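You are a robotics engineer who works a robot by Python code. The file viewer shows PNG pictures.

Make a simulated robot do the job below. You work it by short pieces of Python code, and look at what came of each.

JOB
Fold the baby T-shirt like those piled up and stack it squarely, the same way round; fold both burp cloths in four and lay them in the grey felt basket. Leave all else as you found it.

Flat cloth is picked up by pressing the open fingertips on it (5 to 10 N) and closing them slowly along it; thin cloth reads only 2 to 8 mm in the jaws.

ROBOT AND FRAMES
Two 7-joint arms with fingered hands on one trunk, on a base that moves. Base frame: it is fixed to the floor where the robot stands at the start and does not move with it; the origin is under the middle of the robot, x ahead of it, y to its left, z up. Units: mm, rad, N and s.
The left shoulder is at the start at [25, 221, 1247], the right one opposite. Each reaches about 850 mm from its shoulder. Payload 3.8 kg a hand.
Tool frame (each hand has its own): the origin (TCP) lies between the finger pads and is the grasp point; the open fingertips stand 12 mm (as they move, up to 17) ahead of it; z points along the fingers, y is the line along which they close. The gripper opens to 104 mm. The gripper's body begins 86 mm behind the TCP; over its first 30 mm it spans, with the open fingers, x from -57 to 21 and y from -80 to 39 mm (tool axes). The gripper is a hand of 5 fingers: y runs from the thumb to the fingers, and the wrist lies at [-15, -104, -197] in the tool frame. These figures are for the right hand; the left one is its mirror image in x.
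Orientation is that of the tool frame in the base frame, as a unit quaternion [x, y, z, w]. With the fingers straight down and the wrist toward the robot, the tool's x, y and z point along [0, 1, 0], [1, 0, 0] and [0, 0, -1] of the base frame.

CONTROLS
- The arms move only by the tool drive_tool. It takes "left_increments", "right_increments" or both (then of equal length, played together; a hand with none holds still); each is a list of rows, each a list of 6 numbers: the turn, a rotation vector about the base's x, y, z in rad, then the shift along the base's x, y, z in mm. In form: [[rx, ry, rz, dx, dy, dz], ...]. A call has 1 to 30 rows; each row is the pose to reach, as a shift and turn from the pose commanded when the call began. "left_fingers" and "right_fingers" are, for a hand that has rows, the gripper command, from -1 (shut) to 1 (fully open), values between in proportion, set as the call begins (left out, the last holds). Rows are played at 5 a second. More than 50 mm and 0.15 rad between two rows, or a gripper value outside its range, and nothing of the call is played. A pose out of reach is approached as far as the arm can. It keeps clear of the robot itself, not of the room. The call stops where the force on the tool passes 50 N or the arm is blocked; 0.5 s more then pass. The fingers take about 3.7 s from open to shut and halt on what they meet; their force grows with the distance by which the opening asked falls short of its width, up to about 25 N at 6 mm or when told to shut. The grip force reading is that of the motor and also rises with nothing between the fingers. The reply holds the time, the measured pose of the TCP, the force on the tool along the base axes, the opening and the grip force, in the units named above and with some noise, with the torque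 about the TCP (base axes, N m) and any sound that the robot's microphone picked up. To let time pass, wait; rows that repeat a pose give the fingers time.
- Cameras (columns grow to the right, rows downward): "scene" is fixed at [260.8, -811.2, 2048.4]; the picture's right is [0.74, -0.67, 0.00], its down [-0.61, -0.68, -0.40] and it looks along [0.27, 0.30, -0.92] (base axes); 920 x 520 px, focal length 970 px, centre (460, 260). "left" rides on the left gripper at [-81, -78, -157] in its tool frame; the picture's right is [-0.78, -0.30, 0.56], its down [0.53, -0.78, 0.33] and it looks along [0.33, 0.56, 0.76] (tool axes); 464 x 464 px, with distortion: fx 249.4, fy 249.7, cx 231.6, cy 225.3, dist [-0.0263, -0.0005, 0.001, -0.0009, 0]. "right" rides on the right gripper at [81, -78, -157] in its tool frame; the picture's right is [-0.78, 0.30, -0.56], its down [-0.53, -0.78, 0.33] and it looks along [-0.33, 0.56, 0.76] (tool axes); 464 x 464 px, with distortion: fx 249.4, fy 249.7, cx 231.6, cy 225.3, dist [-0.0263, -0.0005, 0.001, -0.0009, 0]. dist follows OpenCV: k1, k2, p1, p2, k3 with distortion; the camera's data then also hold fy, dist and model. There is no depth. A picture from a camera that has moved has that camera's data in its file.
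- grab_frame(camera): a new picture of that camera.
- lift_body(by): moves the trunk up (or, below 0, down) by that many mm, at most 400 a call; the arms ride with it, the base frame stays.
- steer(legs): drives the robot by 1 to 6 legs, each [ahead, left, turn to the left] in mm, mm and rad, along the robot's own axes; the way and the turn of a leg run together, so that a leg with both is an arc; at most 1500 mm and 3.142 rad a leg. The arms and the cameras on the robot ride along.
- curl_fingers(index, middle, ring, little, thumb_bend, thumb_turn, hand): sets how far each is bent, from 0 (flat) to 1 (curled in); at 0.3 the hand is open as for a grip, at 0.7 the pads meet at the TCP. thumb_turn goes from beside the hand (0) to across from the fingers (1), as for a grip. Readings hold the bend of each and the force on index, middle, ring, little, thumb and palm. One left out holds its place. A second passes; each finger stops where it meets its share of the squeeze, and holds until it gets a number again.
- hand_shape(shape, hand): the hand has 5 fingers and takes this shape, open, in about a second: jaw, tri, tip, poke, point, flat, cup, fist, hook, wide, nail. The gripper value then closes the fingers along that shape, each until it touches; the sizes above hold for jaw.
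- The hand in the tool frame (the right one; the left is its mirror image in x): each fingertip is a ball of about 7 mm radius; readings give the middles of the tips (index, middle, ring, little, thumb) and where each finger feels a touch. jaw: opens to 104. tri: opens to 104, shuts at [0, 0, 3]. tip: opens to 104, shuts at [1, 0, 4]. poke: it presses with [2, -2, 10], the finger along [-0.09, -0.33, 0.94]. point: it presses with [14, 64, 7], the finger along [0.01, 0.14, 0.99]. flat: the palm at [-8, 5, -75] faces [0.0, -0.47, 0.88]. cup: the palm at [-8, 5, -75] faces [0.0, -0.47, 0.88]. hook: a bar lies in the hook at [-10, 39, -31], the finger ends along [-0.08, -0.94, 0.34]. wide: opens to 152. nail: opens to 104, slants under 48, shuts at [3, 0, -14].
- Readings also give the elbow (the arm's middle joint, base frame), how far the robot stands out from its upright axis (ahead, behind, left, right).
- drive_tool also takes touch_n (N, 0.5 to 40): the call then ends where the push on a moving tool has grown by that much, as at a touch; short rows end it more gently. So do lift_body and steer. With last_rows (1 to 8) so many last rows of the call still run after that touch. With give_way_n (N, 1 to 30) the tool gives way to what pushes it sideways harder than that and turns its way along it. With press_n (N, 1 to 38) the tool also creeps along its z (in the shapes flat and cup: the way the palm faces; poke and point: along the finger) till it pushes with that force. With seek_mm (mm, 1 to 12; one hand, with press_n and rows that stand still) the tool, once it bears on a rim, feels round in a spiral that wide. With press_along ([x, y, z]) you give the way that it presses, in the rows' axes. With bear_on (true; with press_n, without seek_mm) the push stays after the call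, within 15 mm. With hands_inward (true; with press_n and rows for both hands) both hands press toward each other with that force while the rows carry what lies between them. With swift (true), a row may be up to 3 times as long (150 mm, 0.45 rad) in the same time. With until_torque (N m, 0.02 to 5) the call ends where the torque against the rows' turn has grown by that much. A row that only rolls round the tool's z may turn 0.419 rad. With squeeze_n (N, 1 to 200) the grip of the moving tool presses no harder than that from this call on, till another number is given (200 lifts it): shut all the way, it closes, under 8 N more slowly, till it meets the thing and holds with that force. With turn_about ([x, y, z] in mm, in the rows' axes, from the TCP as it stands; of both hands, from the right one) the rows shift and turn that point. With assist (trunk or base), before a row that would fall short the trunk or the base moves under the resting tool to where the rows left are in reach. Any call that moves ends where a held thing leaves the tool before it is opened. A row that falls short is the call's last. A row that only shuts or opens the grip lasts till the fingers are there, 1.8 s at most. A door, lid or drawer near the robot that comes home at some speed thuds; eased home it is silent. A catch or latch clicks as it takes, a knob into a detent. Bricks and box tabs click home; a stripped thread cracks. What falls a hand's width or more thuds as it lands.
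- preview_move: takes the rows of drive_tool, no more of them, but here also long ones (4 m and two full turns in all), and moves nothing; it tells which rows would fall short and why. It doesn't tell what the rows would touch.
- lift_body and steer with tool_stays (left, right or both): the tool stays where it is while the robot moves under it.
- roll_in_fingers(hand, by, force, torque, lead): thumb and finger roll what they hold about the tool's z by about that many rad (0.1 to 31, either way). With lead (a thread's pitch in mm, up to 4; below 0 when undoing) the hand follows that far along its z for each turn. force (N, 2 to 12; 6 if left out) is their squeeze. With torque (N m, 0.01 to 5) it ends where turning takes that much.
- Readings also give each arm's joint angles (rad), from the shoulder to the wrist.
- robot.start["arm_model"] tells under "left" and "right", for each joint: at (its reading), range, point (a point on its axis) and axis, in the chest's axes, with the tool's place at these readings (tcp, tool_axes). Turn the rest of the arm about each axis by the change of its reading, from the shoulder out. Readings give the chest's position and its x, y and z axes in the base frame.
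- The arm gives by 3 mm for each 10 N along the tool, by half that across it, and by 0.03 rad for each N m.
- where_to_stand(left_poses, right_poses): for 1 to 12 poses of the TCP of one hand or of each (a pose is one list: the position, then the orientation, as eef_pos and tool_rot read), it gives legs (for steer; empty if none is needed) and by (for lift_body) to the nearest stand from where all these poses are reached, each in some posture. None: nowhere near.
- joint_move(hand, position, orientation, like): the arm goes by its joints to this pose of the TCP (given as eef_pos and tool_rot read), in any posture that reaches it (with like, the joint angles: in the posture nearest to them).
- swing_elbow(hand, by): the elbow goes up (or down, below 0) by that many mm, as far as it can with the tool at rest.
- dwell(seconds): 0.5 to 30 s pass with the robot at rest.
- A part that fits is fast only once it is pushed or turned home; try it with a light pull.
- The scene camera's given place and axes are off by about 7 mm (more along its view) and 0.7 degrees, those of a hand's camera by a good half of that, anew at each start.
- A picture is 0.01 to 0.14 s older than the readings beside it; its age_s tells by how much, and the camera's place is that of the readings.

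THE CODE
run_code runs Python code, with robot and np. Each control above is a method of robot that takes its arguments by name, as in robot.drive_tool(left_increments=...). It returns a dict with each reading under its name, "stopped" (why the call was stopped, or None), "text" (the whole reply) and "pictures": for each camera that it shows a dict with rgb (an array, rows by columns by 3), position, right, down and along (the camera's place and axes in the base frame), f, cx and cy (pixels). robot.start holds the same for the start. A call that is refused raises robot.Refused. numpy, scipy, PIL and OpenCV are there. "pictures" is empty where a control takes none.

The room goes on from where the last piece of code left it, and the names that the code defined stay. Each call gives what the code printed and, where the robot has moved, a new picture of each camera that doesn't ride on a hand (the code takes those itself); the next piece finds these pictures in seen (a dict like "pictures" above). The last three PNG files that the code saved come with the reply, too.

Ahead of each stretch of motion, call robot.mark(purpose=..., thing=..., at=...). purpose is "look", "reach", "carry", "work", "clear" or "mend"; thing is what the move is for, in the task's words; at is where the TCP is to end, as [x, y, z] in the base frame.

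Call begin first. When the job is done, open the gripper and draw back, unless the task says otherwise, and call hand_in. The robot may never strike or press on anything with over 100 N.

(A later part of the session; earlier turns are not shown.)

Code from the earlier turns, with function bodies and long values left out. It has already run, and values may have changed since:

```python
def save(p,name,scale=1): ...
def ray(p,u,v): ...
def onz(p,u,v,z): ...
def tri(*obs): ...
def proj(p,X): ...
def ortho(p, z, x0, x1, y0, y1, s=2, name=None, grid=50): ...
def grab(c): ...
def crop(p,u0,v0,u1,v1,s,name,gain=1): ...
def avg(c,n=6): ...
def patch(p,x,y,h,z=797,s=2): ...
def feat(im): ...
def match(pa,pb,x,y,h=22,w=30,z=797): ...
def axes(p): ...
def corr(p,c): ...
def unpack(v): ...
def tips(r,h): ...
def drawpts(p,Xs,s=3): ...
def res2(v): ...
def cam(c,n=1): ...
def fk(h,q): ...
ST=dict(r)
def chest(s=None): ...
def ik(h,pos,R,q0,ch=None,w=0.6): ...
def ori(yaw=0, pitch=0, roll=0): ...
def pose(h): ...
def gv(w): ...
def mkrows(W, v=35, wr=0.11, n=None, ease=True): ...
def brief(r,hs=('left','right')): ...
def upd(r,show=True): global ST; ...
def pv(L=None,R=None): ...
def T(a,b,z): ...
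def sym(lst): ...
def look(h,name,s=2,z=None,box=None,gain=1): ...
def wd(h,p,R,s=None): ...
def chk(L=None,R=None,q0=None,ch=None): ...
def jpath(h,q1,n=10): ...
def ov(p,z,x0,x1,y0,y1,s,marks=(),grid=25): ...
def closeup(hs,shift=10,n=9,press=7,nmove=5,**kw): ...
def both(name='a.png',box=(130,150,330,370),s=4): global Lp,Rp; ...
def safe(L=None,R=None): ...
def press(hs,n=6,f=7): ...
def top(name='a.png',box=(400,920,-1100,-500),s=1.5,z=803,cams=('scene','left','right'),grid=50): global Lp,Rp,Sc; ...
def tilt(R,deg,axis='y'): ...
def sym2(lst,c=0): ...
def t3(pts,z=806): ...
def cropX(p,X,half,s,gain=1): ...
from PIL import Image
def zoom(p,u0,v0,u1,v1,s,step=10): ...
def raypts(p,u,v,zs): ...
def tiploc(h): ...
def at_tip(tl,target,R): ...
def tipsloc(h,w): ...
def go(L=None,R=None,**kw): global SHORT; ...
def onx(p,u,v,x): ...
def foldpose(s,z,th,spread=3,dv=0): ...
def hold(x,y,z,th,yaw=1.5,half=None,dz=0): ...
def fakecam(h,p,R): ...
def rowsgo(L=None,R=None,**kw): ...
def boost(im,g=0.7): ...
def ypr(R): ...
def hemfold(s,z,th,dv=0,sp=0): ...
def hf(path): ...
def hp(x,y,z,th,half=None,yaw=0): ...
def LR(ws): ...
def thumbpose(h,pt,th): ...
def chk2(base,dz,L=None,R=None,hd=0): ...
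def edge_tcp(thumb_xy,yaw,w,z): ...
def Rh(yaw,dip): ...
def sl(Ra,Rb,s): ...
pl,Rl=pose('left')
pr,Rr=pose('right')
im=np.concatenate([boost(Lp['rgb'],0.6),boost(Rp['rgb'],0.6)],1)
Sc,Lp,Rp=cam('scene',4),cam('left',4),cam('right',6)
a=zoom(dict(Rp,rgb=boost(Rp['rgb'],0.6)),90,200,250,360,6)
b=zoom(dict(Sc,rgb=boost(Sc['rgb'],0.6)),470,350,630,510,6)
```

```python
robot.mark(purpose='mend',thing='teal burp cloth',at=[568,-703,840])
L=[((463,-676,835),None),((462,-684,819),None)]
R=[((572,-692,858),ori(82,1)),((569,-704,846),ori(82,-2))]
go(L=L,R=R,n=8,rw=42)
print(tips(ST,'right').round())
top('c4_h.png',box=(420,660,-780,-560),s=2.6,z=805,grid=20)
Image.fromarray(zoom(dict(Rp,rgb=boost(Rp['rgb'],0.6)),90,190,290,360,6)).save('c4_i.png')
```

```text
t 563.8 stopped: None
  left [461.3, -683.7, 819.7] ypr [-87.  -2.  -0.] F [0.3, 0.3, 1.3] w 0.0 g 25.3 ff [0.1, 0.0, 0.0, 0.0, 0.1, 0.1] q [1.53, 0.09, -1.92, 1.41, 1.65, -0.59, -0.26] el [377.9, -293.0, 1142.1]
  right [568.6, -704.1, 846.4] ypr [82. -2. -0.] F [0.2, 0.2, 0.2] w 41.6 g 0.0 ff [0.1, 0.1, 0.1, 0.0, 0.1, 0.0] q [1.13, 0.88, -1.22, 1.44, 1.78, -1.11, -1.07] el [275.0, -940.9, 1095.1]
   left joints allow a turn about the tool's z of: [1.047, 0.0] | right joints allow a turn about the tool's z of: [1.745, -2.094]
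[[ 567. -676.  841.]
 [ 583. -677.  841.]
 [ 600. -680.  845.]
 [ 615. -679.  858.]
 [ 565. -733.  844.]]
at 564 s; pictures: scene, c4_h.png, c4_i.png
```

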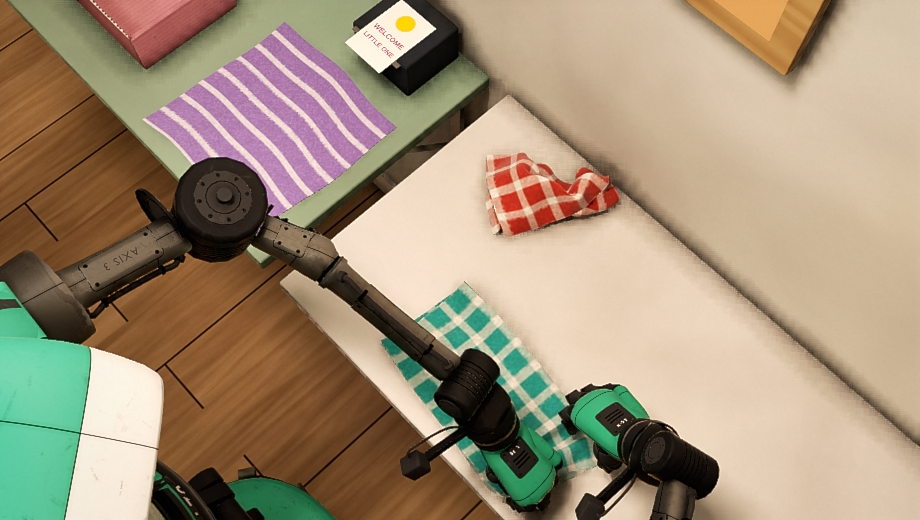

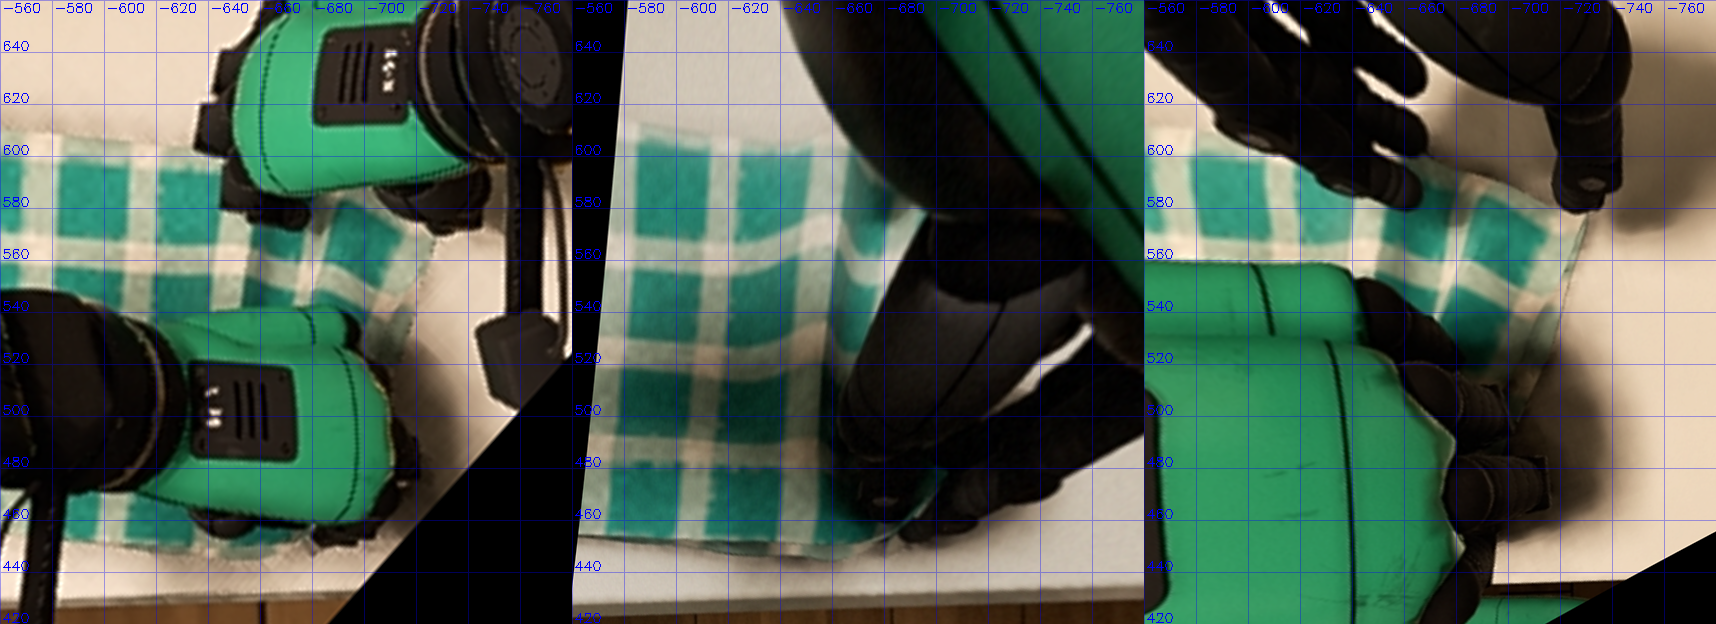

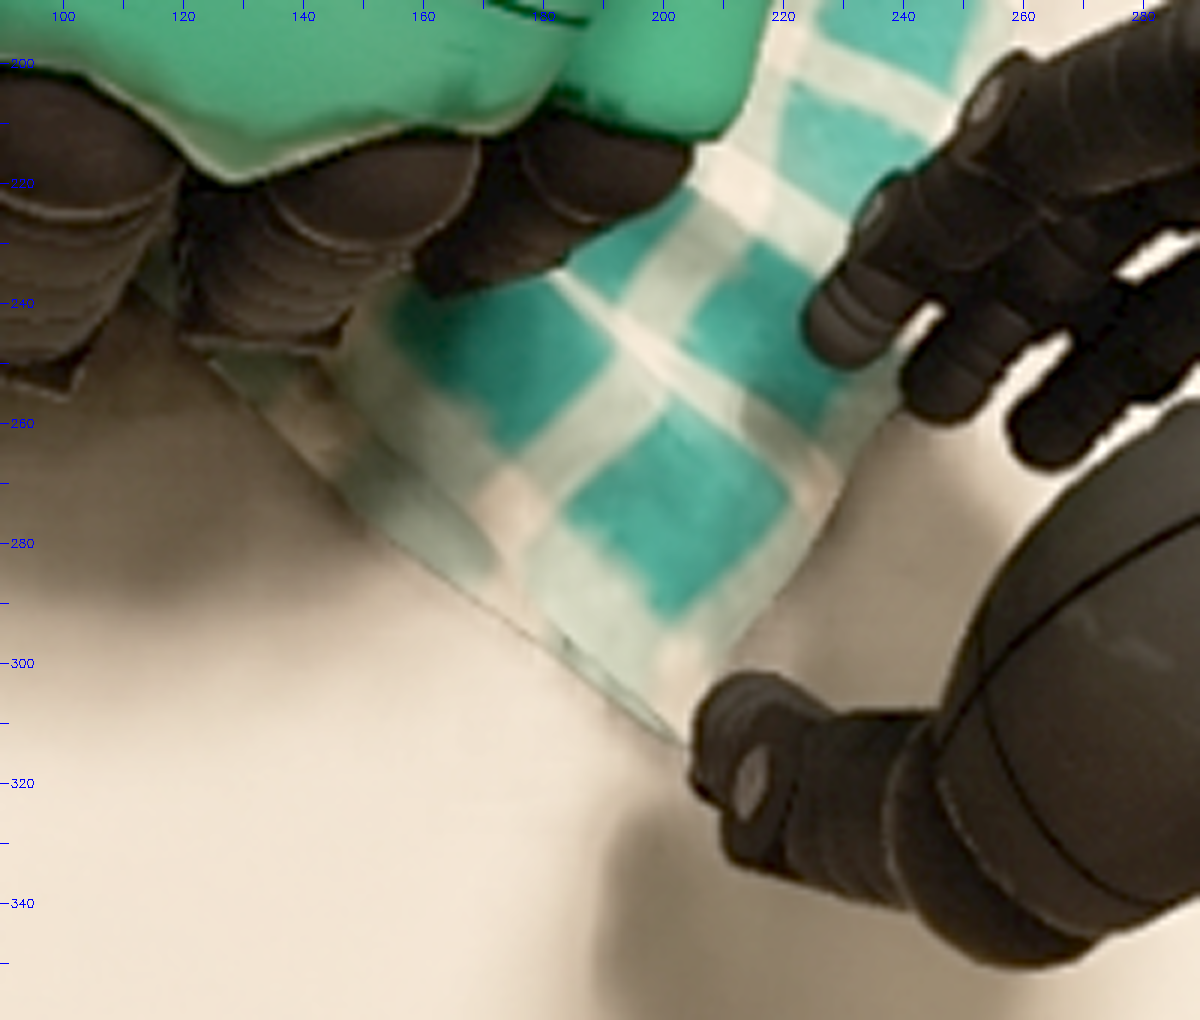

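```python
t0=edge_tcp((553,-731),78,46,822)
go(R=[(t0+[1,0,10],ori(78,-1)),(t0,ori(78,-1))],n=4,rw=46,show=False)
press(['right'],5,7)
closeup(['right'],shift=6,n=11,press=7,nmove=7)
print(tiploc('right').round(1))
Rp=cam('right',3)
Image.fromarray(zoom(dict(Rp,rgb=boost(Rp['rgb'],0.55)),110,190,310,360,6)).save('c4_j.png')
```

```text
t 566.6 stopped: None
  left [461.1, -683.5, 819.5] ypr [-87.  -2.  -0.] F [0.1, 0.3, 1.5] w 0.0 g 24.9 ff [0.1, 0.0, 0.0, 0.0, 0.0, 0.0] q [1.52, 0.09, -1.92, 1.4, 1.65, -0.59, -0.26] el [377.0, -292.9, 1142.1]
  right [561.0, -700.6, 813.7] ypr [78. -0. -1.] F [0.7, -0.3, 5.5] w 46.8 g 0.1 ff [0.0, 0.0, 0.1, 0.1, 0.0, 0.1] q [1.07, 0.9, -1.25, 1.46, 1.78, -0.98, -1.05] el [264.0, -943.8, 1085.9]
   right joints allow a turn about the tool's z of: [1.571, -2.094]
t 571.3 stopped: None
  left [460.9, -683.6, 819.8] ypr [-87.  -2.  -0.] F [0.4, -0.3, 0.9] w 0.0 g 25.0 ff [0.0, 0.1, 0.0, 0.0, 0.0, 0.0] q [1.52, 0.09, -1.92, 1.4, 1.65, -0.59, -0.26] el [377.0, -292.9, 1142.1]
  right [561.7, -696.1, 814.8] ypr [78. -1. -0.] F [-0.6, -1.5, 6.8] w 0.0 g 24.6 ff [0.0, 0.0, 0.1, 0.0, 0.0, 0.0] q [1.07, 0.89, -1.25, 1.46, 1.76, -0.98, -1.03] el [267.1, -942.1, 1086.2]
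   right joints allow a turn about the tool's z of: [1.396, -2.094]
[[  9.7   5.3   4.1]
 [ -9.8   4.3   5.2]
 [-26.9  -0.1   0.4]
 [-42.8   1.  -12.3]
 [  0.6  -7.1   4.2]]
at 571 s; pictures: scene, c4_j.png
```

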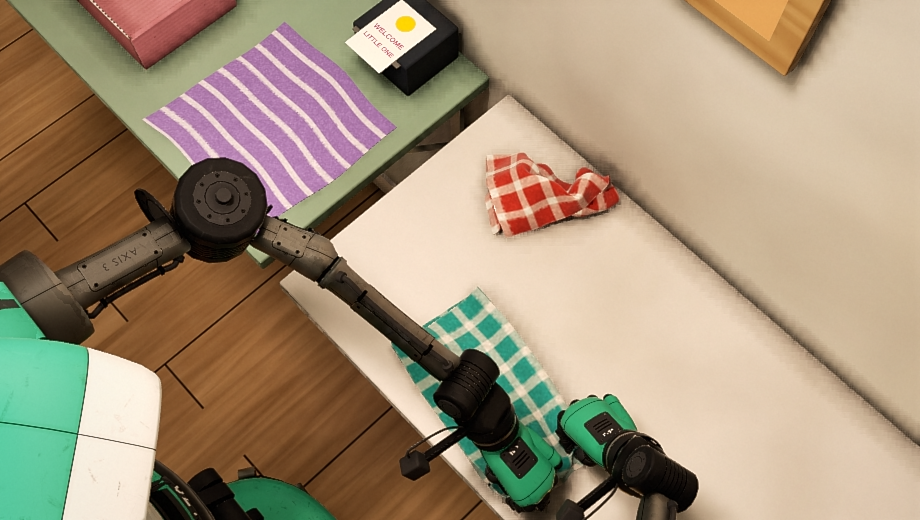

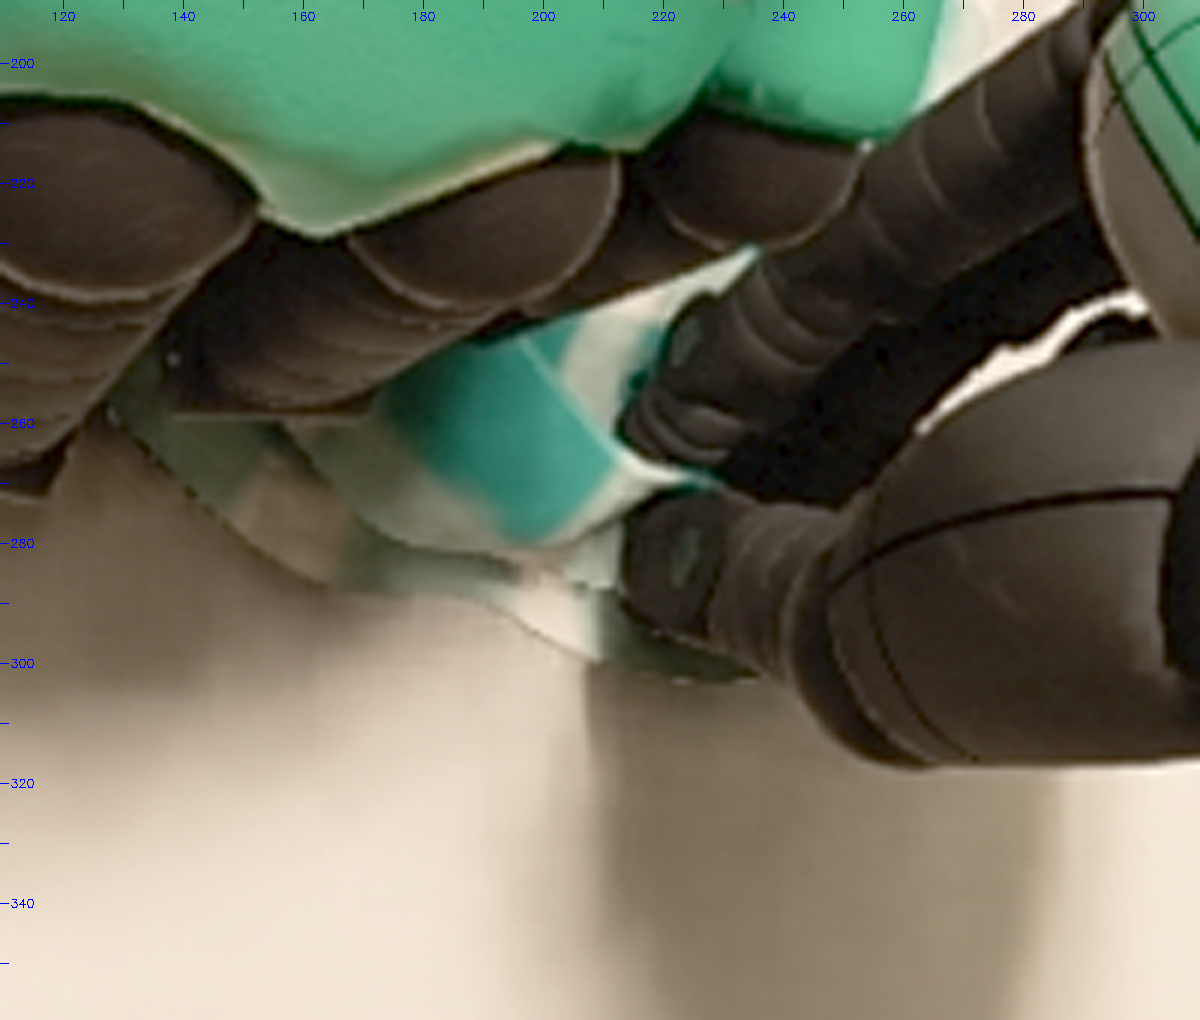

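```python
robot.mark(purpose='work',thing='teal burp cloth',at=[483,-478,845])
L=[((463,-678,838),ori(-87,-2)),((466,-655,872),ori(-87,0)),((472,-595,900),ori(-87,4)),((478,-530,885),ori(-87,10)),((482,-478,842),ori(-87,16))]
R=[((563,-690,835),ori(78,-1)),((566,-667,870),ori(79,-3)),((572,-607,898),ori(81,-6)),((578,-542,883),ori(82,-11)),((582,-490,842),ori(83,-16))]
if safe(L,R): go(L=L,R=R,n=17)
top('c4_k.png',box=(420,660,-640,-390),s=2.4,z=806,grid=20)
im=np.concatenate([boost(Lp['rgb'],0.6),boost(Rp['rgb'],0.6)],1)
Image.fromarray(im).resize((1856,928),Image.LANCZOS).save('c4_l.png')
```

```text
t 575.3 stopped: None
  left [482.5, -477.7, 841.0] ypr [-87.  16.   0.] F [0.6, -0.7, -0.6] w 0.0 g 25.1 ff [0.1, 0.0, 0.0, 0.0, 0.0, 0.1] q [1.29, 0.86, -1.65, 1.75, 2.12, -0.61, -1.14] el [284.0, -88.1, 1111.0]
  right [581.2, -489.5, 838.6] ypr [ 83. -16.   0.] F [0.1, 0.0, 0.3] w 0.0 g 25.4 ff [0.1, 0.0, 0.0, 0.0, 0.1, 0.0] q [1.34, 0.24, -1.45, 1.14, 1.47, -1.16, -0.6] el [366.0, -774.3, 1099.9]
   left joints allow a turn about the tool's z of: [1.745, -0.349] | right joints allow a turn about the tool's z of: [1.745, -0.524]
at 575 s; pictures: scene, c4_k.png, c4_l.png
```

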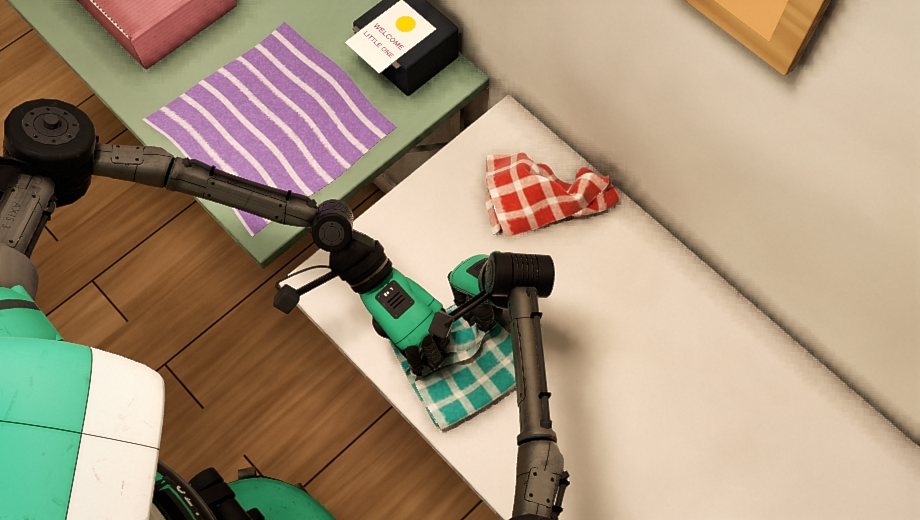

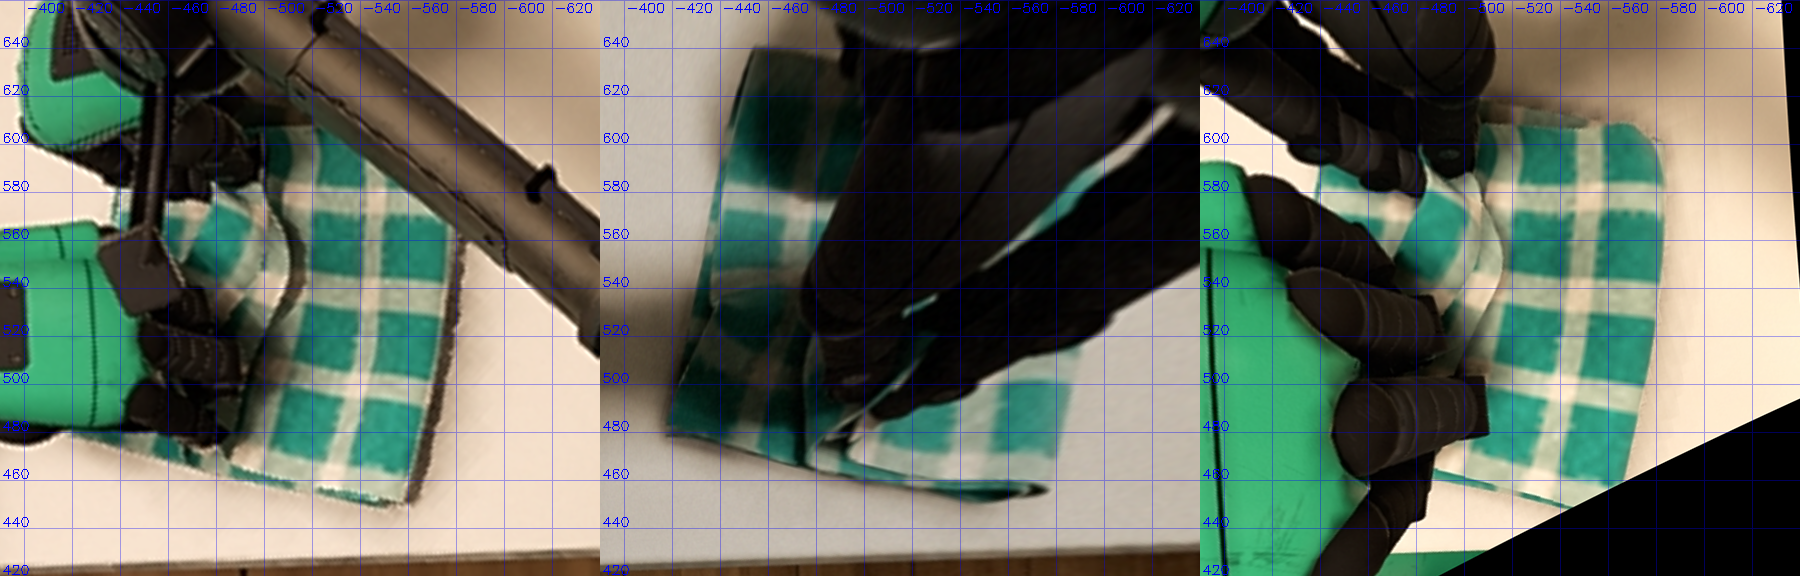

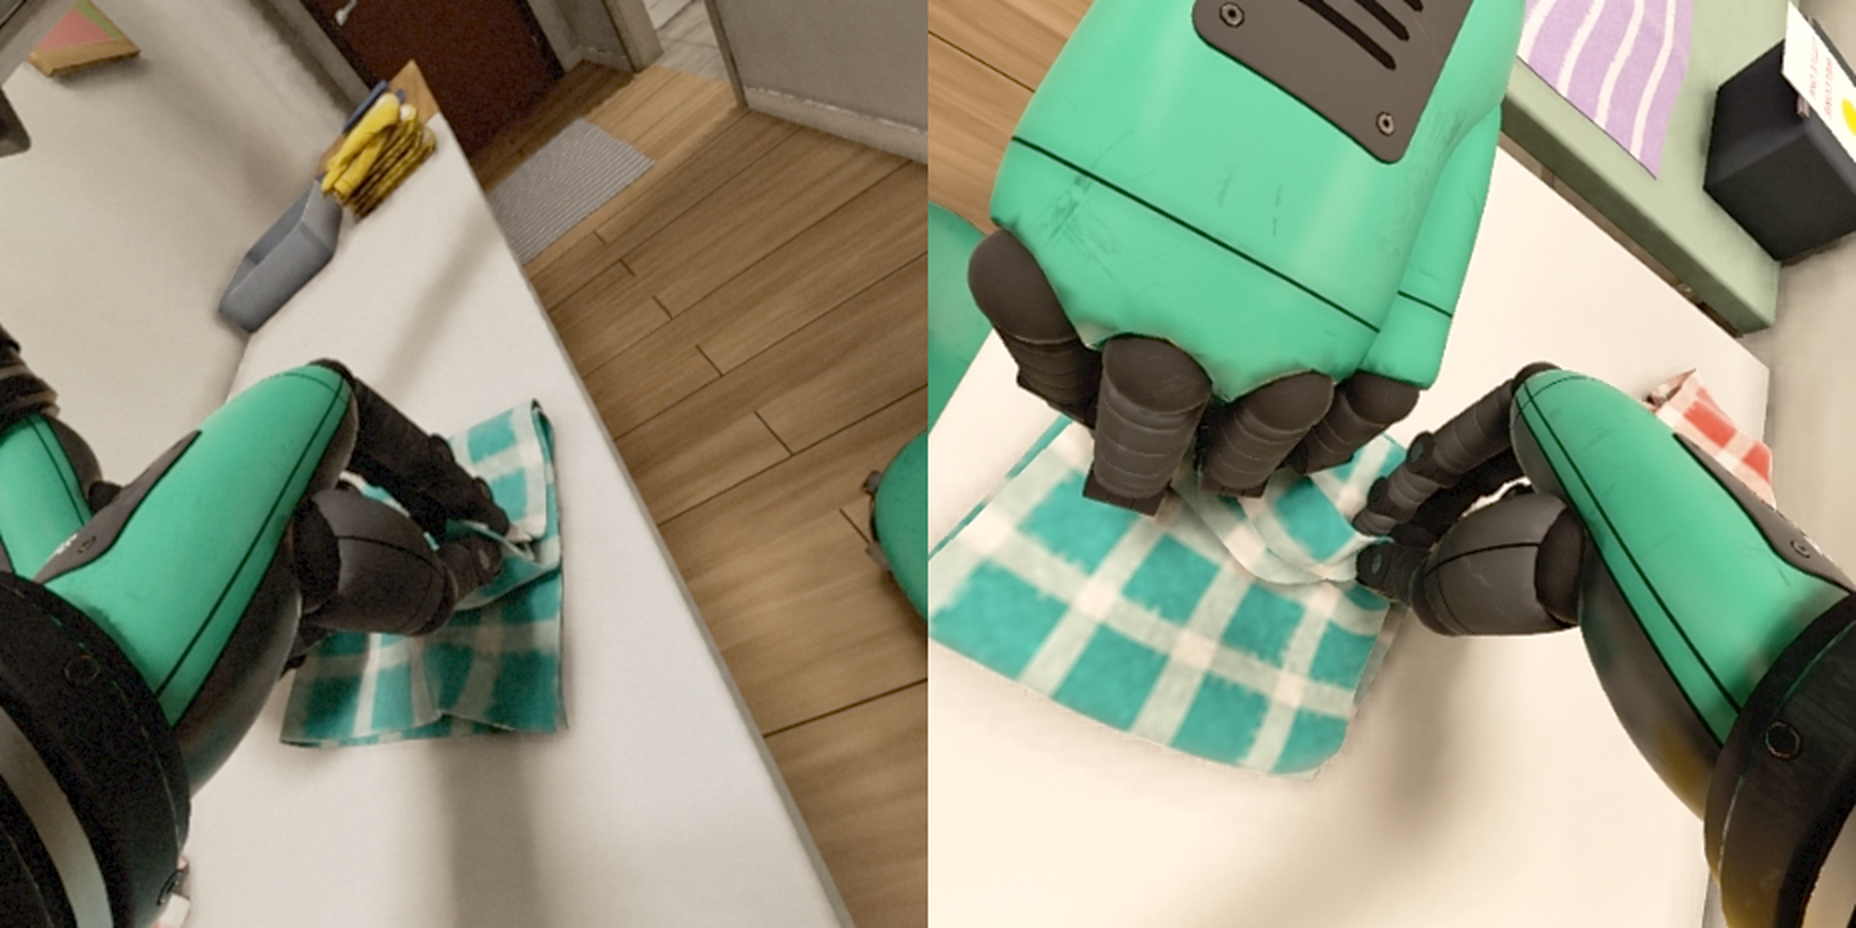

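```python
go(L=[((487,-465,828),ori(-89,8))],R=[((590,-484,828),ori(82,-6))],n=4,show=False)
robot.mark(purpose='work',thing='teal burp cloth',at=[496,-410,832])
L=[((488,-459,827),ori(-89,4)),((490,-445,827),ori(-89,-1)),((496,-408,829),ori(-89,-4))]
R=[((591,-478,827),ori(82,-2)),((593,-463,827),ori(82,3)),((599,-422,829),ori(82,6))]
if safe(L,R): go(L=L,R=R,n=12,lw=26,rw=26)
print(tips(ST,'left').round(),tips(ST,'right').round())
top('c4_m.png',box=(420,660,-640,-380),s=2.4,z=808,grid=20)
im=np.concatenate([boost(Lp['rgb'],0.6),boost(Rp['rgb'],0.6)],1)
Image.fromarray(im).resize((1856,928),Image.LANCZOS).save('c4_n.png')
```

```text
t 579.6 stopped: None
  left [495.1, -407.9, 829.1] ypr [-89.  -4.   0.] F [0.0, -0.2, 0.1] w 27.8 g 0.1 ff [0.0, 0.0, 0.0, 0.0, 0.1, 0.0] q [1.5, 0.85, -1.82, 1.72, 1.87, -0.8, -0.9] el [297.9, -90.9, 1148.9]
  right [599.6, -422.7, 828.4] ypr [82.  6. -0.] F [0.0, -0.2, -0.3] w 25.0 g 0.0 ff [0.0, 0.0, 0.1, 0.0, 0.0, 0.1] q [1.17, 0.19, -1.28, 1.03, 1.59, -0.91, -0.84] el [351.0, -760.9, 1060.9]
   left joints allow a turn about the tool's z of: [1.571, -3.316] | right joints allow a turn about the tool's z of: [1.745, -0.524]
[[ 490. -429.  824.]
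 [ 507. -428.  824.]
 [ 522. -428.  827.]
 [ 538. -430.  840.]
 [ 495. -386.  827.]] [[ 597. -402.  826.]
 [ 613. -404.  826.]
 [ 630. -406.  830.]
 [ 644. -409.  842.]
 [ 597. -443.  824.]]
at 580 s; pictures: scene, c4_m.png, c4_n.png
```

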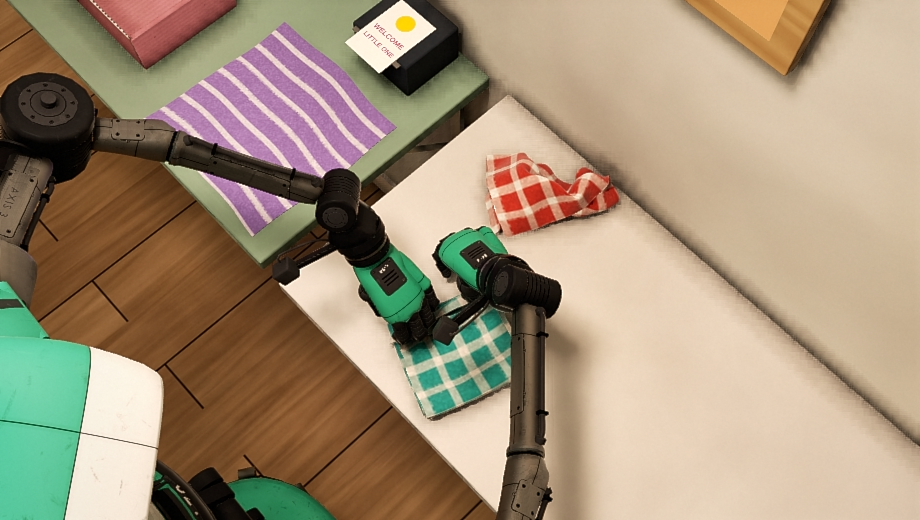

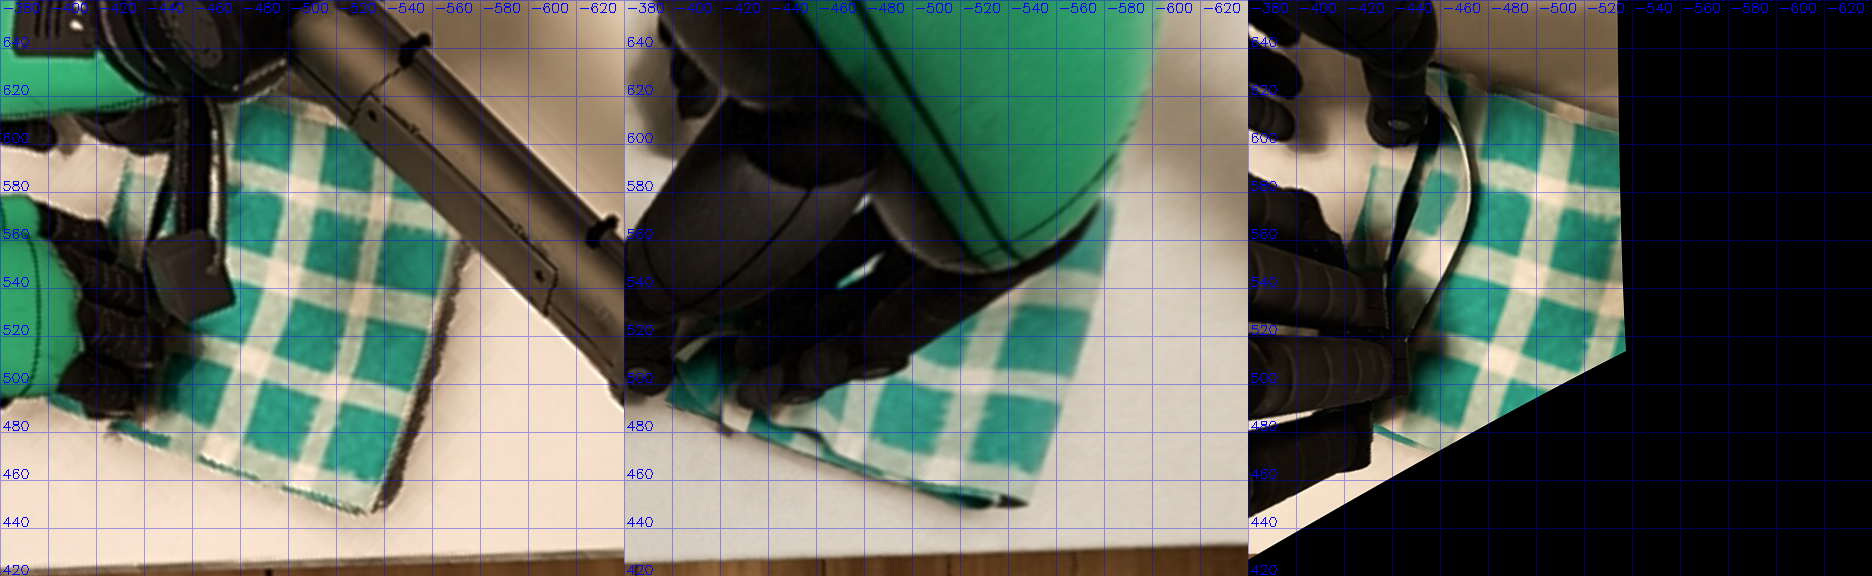

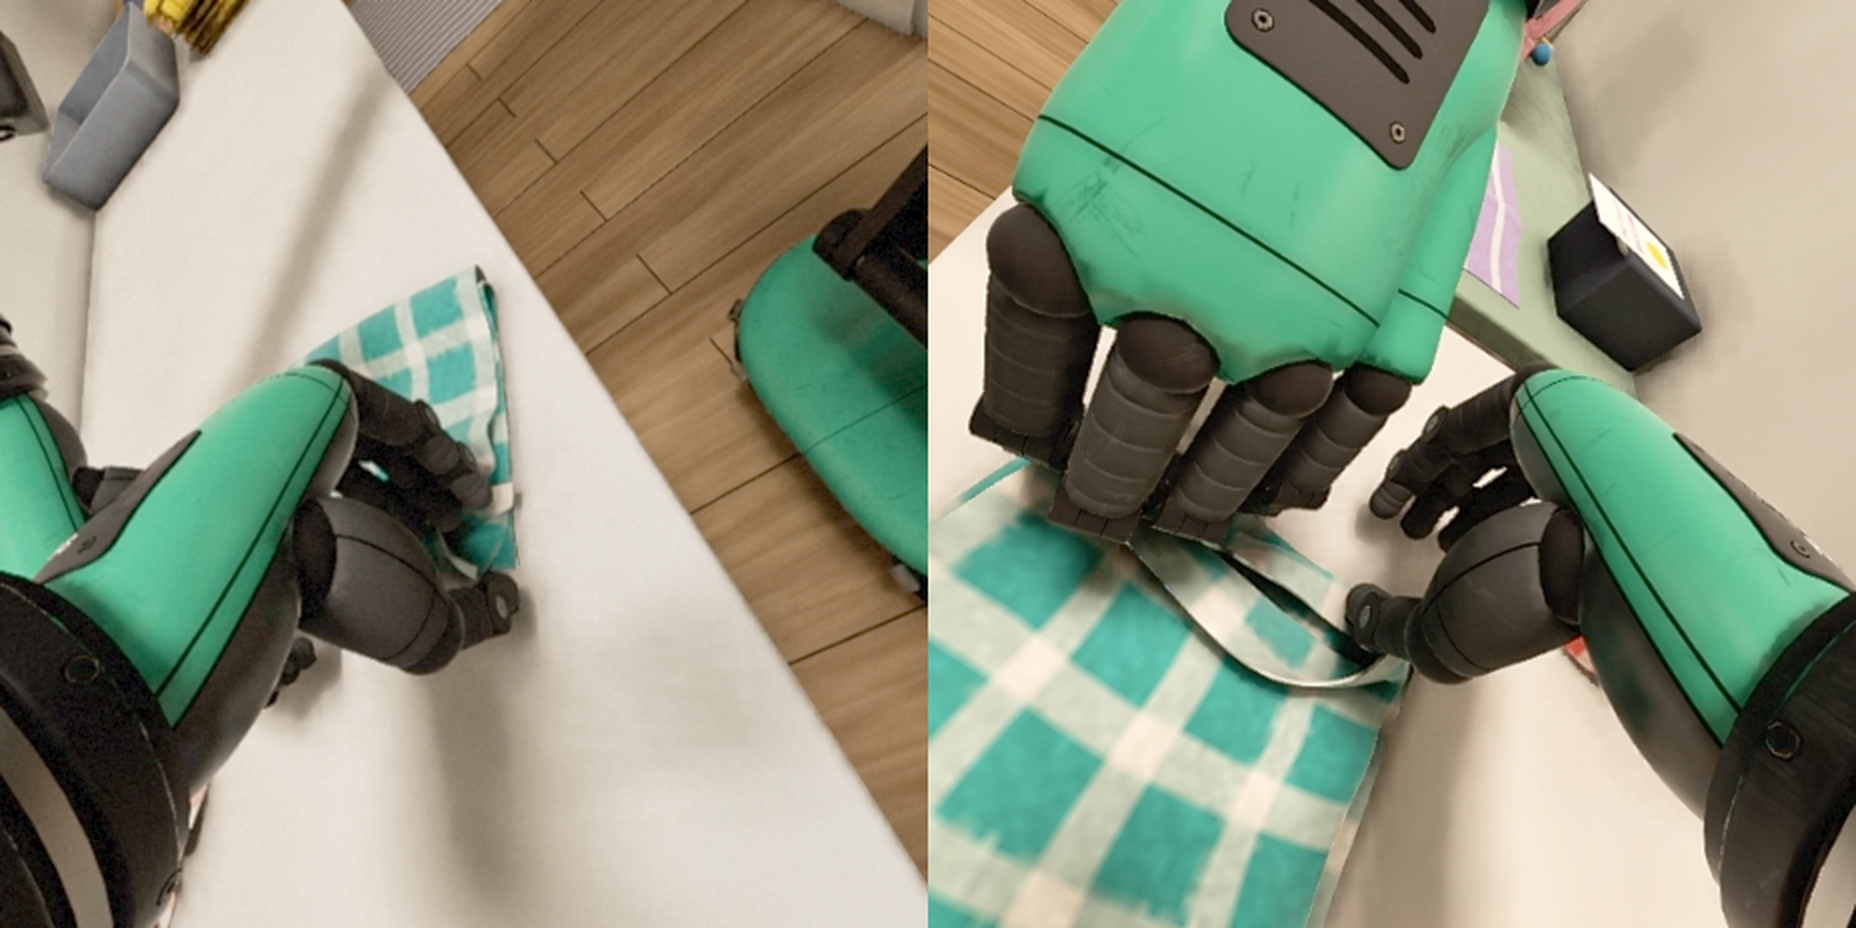

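```python
robot.mark(purpose='clear',thing='teal burp cloth',at=[490,-385,880])
L=[((497,-398,842),ori(-89,-4)),((488,-385,880),ori(-70,0))]
R=[((601,-412,842),ori(82,6)),((600,-440,890),ori(78,4))]
if safe(L,R): go(L=L,R=R,n=7)
top('c4_o.png',box=(420,660,-640,-380),s=2.4,z=810,grid=20)
im=np.concatenate([boost(Lp['rgb'],0.6),boost(Rp['rgb'],0.6)],1)
Image.fromarray(im).resize((1856,928),Image.LANCZOS).save('c4_p.png')
```

```text
t 581.4 stopped: None
  left [487.3, -384.5, 880.1] ypr [-70.  -0.  -0.] F [0.1, -0.1, -0.4] w 27.8 g 0.1 ff [0.0, 0.0, 0.1, 0.0, 0.0, 0.1] q [1.6, 1.06, -1.84, 1.96, 1.71, -0.69, -0.48] el [253.8, -49.9, 1175.1]
  right [599.7, -439.2, 889.5] ypr [78.  4. -0.] F [0.1, 0.1, -0.3] w 25.0 g 0.1 ff [0.1, 0.0, 0.1, 0.0, 0.0, 0.0] q [1.27, 0.3, -1.3, 1.23, 1.55, -0.95, -0.61] el [357.9, -793.0, 1089.1]
   left joints allow a turn about the tool's z of: [2.793, -2.967] | right joints allow a turn about the tool's z of: [2.618, -0.698]
at 581 s; pictures: scene, c4_o.png, c4_p.png
```

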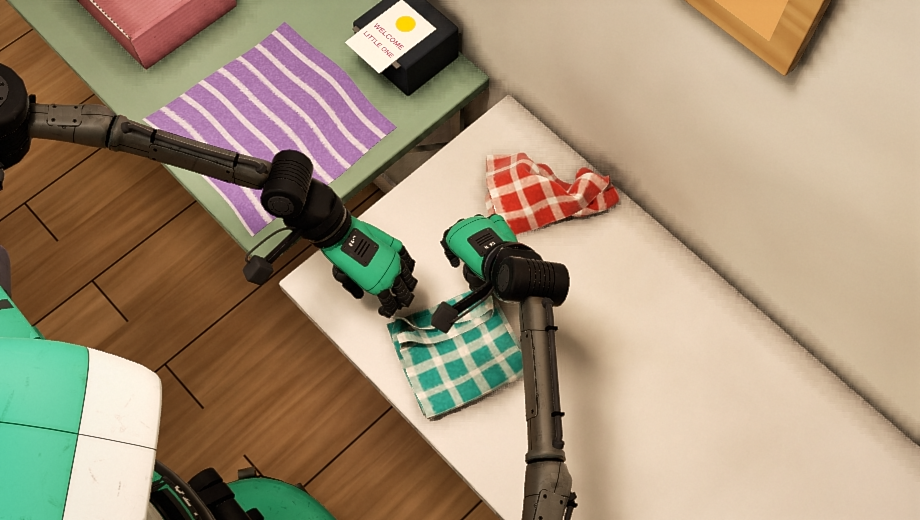

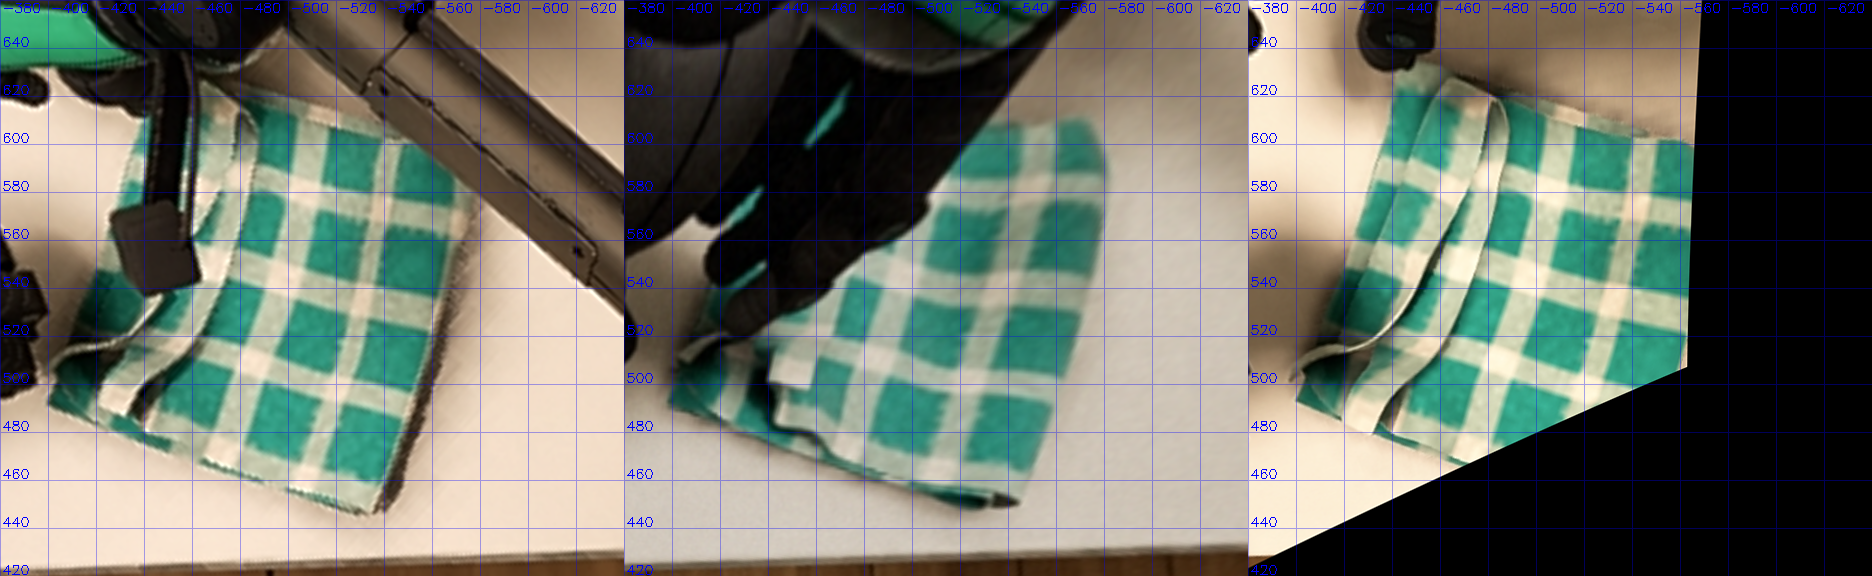

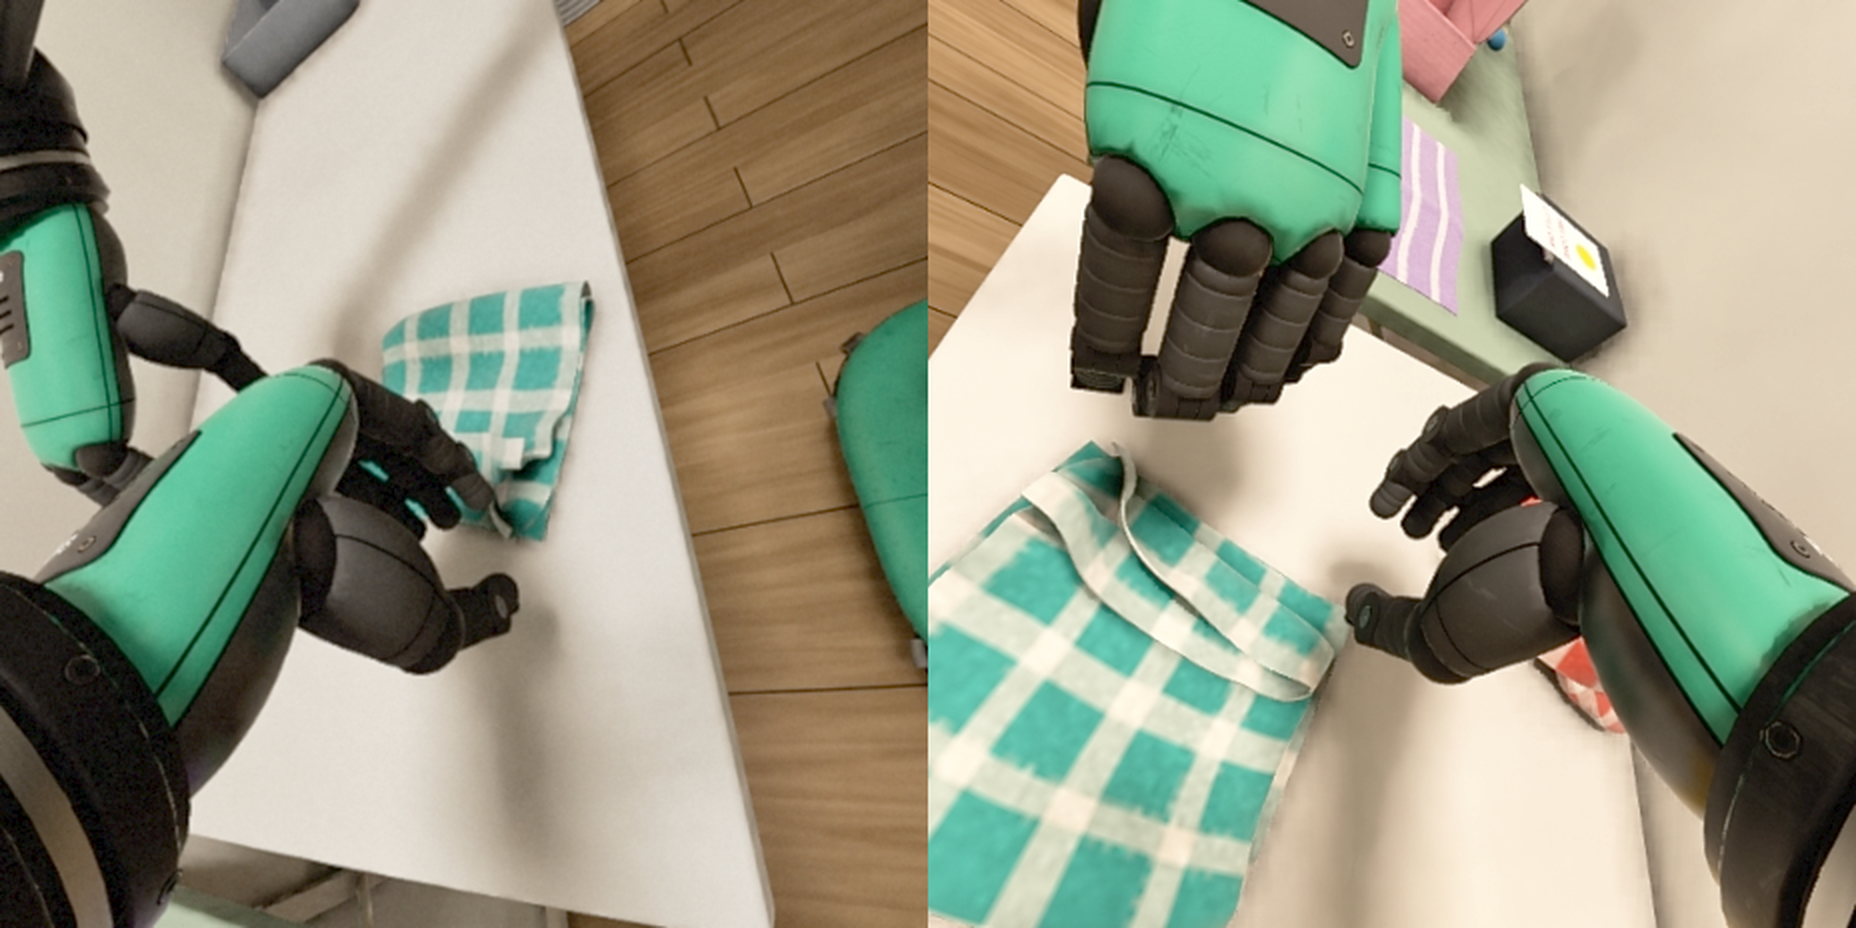

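```python
Sc,Lp,Rp=cam('scene',4),cam('left',4),cam('right',6)
a=zoom(dict(Rp,rgb=boost(Rp['rgb'],0.9)),30,210,220,370,6); b=zoom(dict(Sc,rgb=boost(Sc['rgb'],0.9)),380,270,510,400,7)
b=np.vstack([b,np.zeros((a.shape[0]-b.shape[0],b.shape[1],3),np.uint8)])
Image.fromarray(np.hstack([a,b])).save('c4_q.png')
Image.fromarray(zoom(dict(Lp,rgb=boost(Lp['rgb'],0.7)),200,170,310,280,8)).save('c4_r.png')
```

```text
at 581 s; pictures: c4_r.png
```

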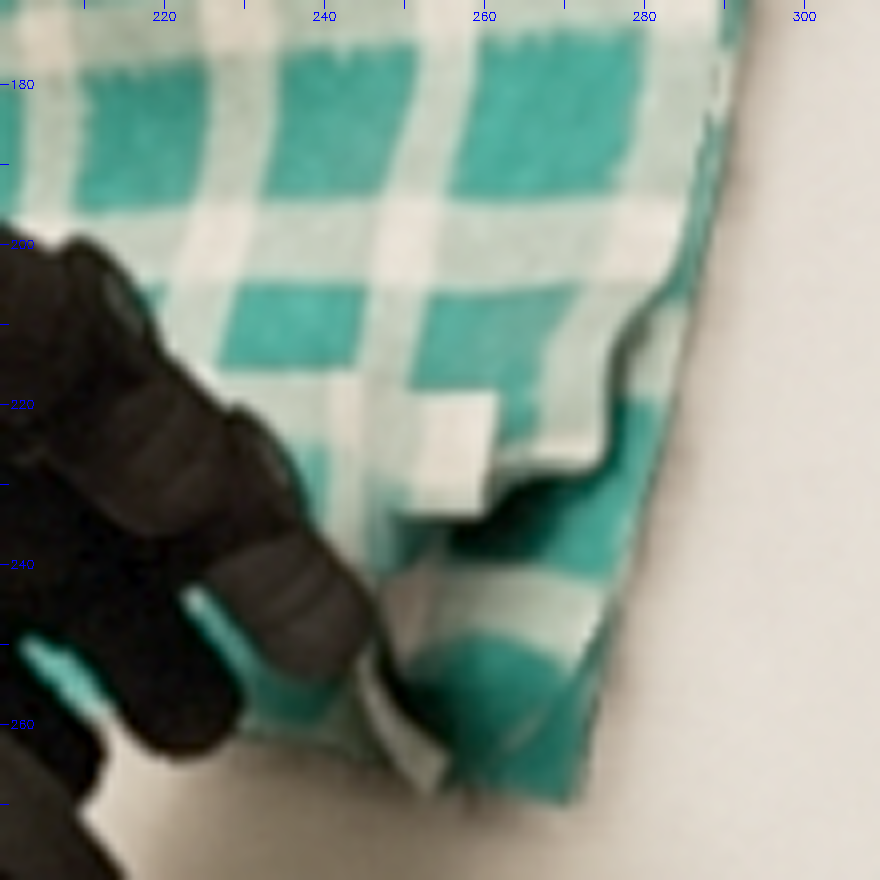

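```python
Image.fromarray(a).save('c4_q2.png'); Image.fromarray(b[:910]).save('c4_q3.png')
```

```text
at 581 s; pictures: c4_q2.png, c4_q3.png
```

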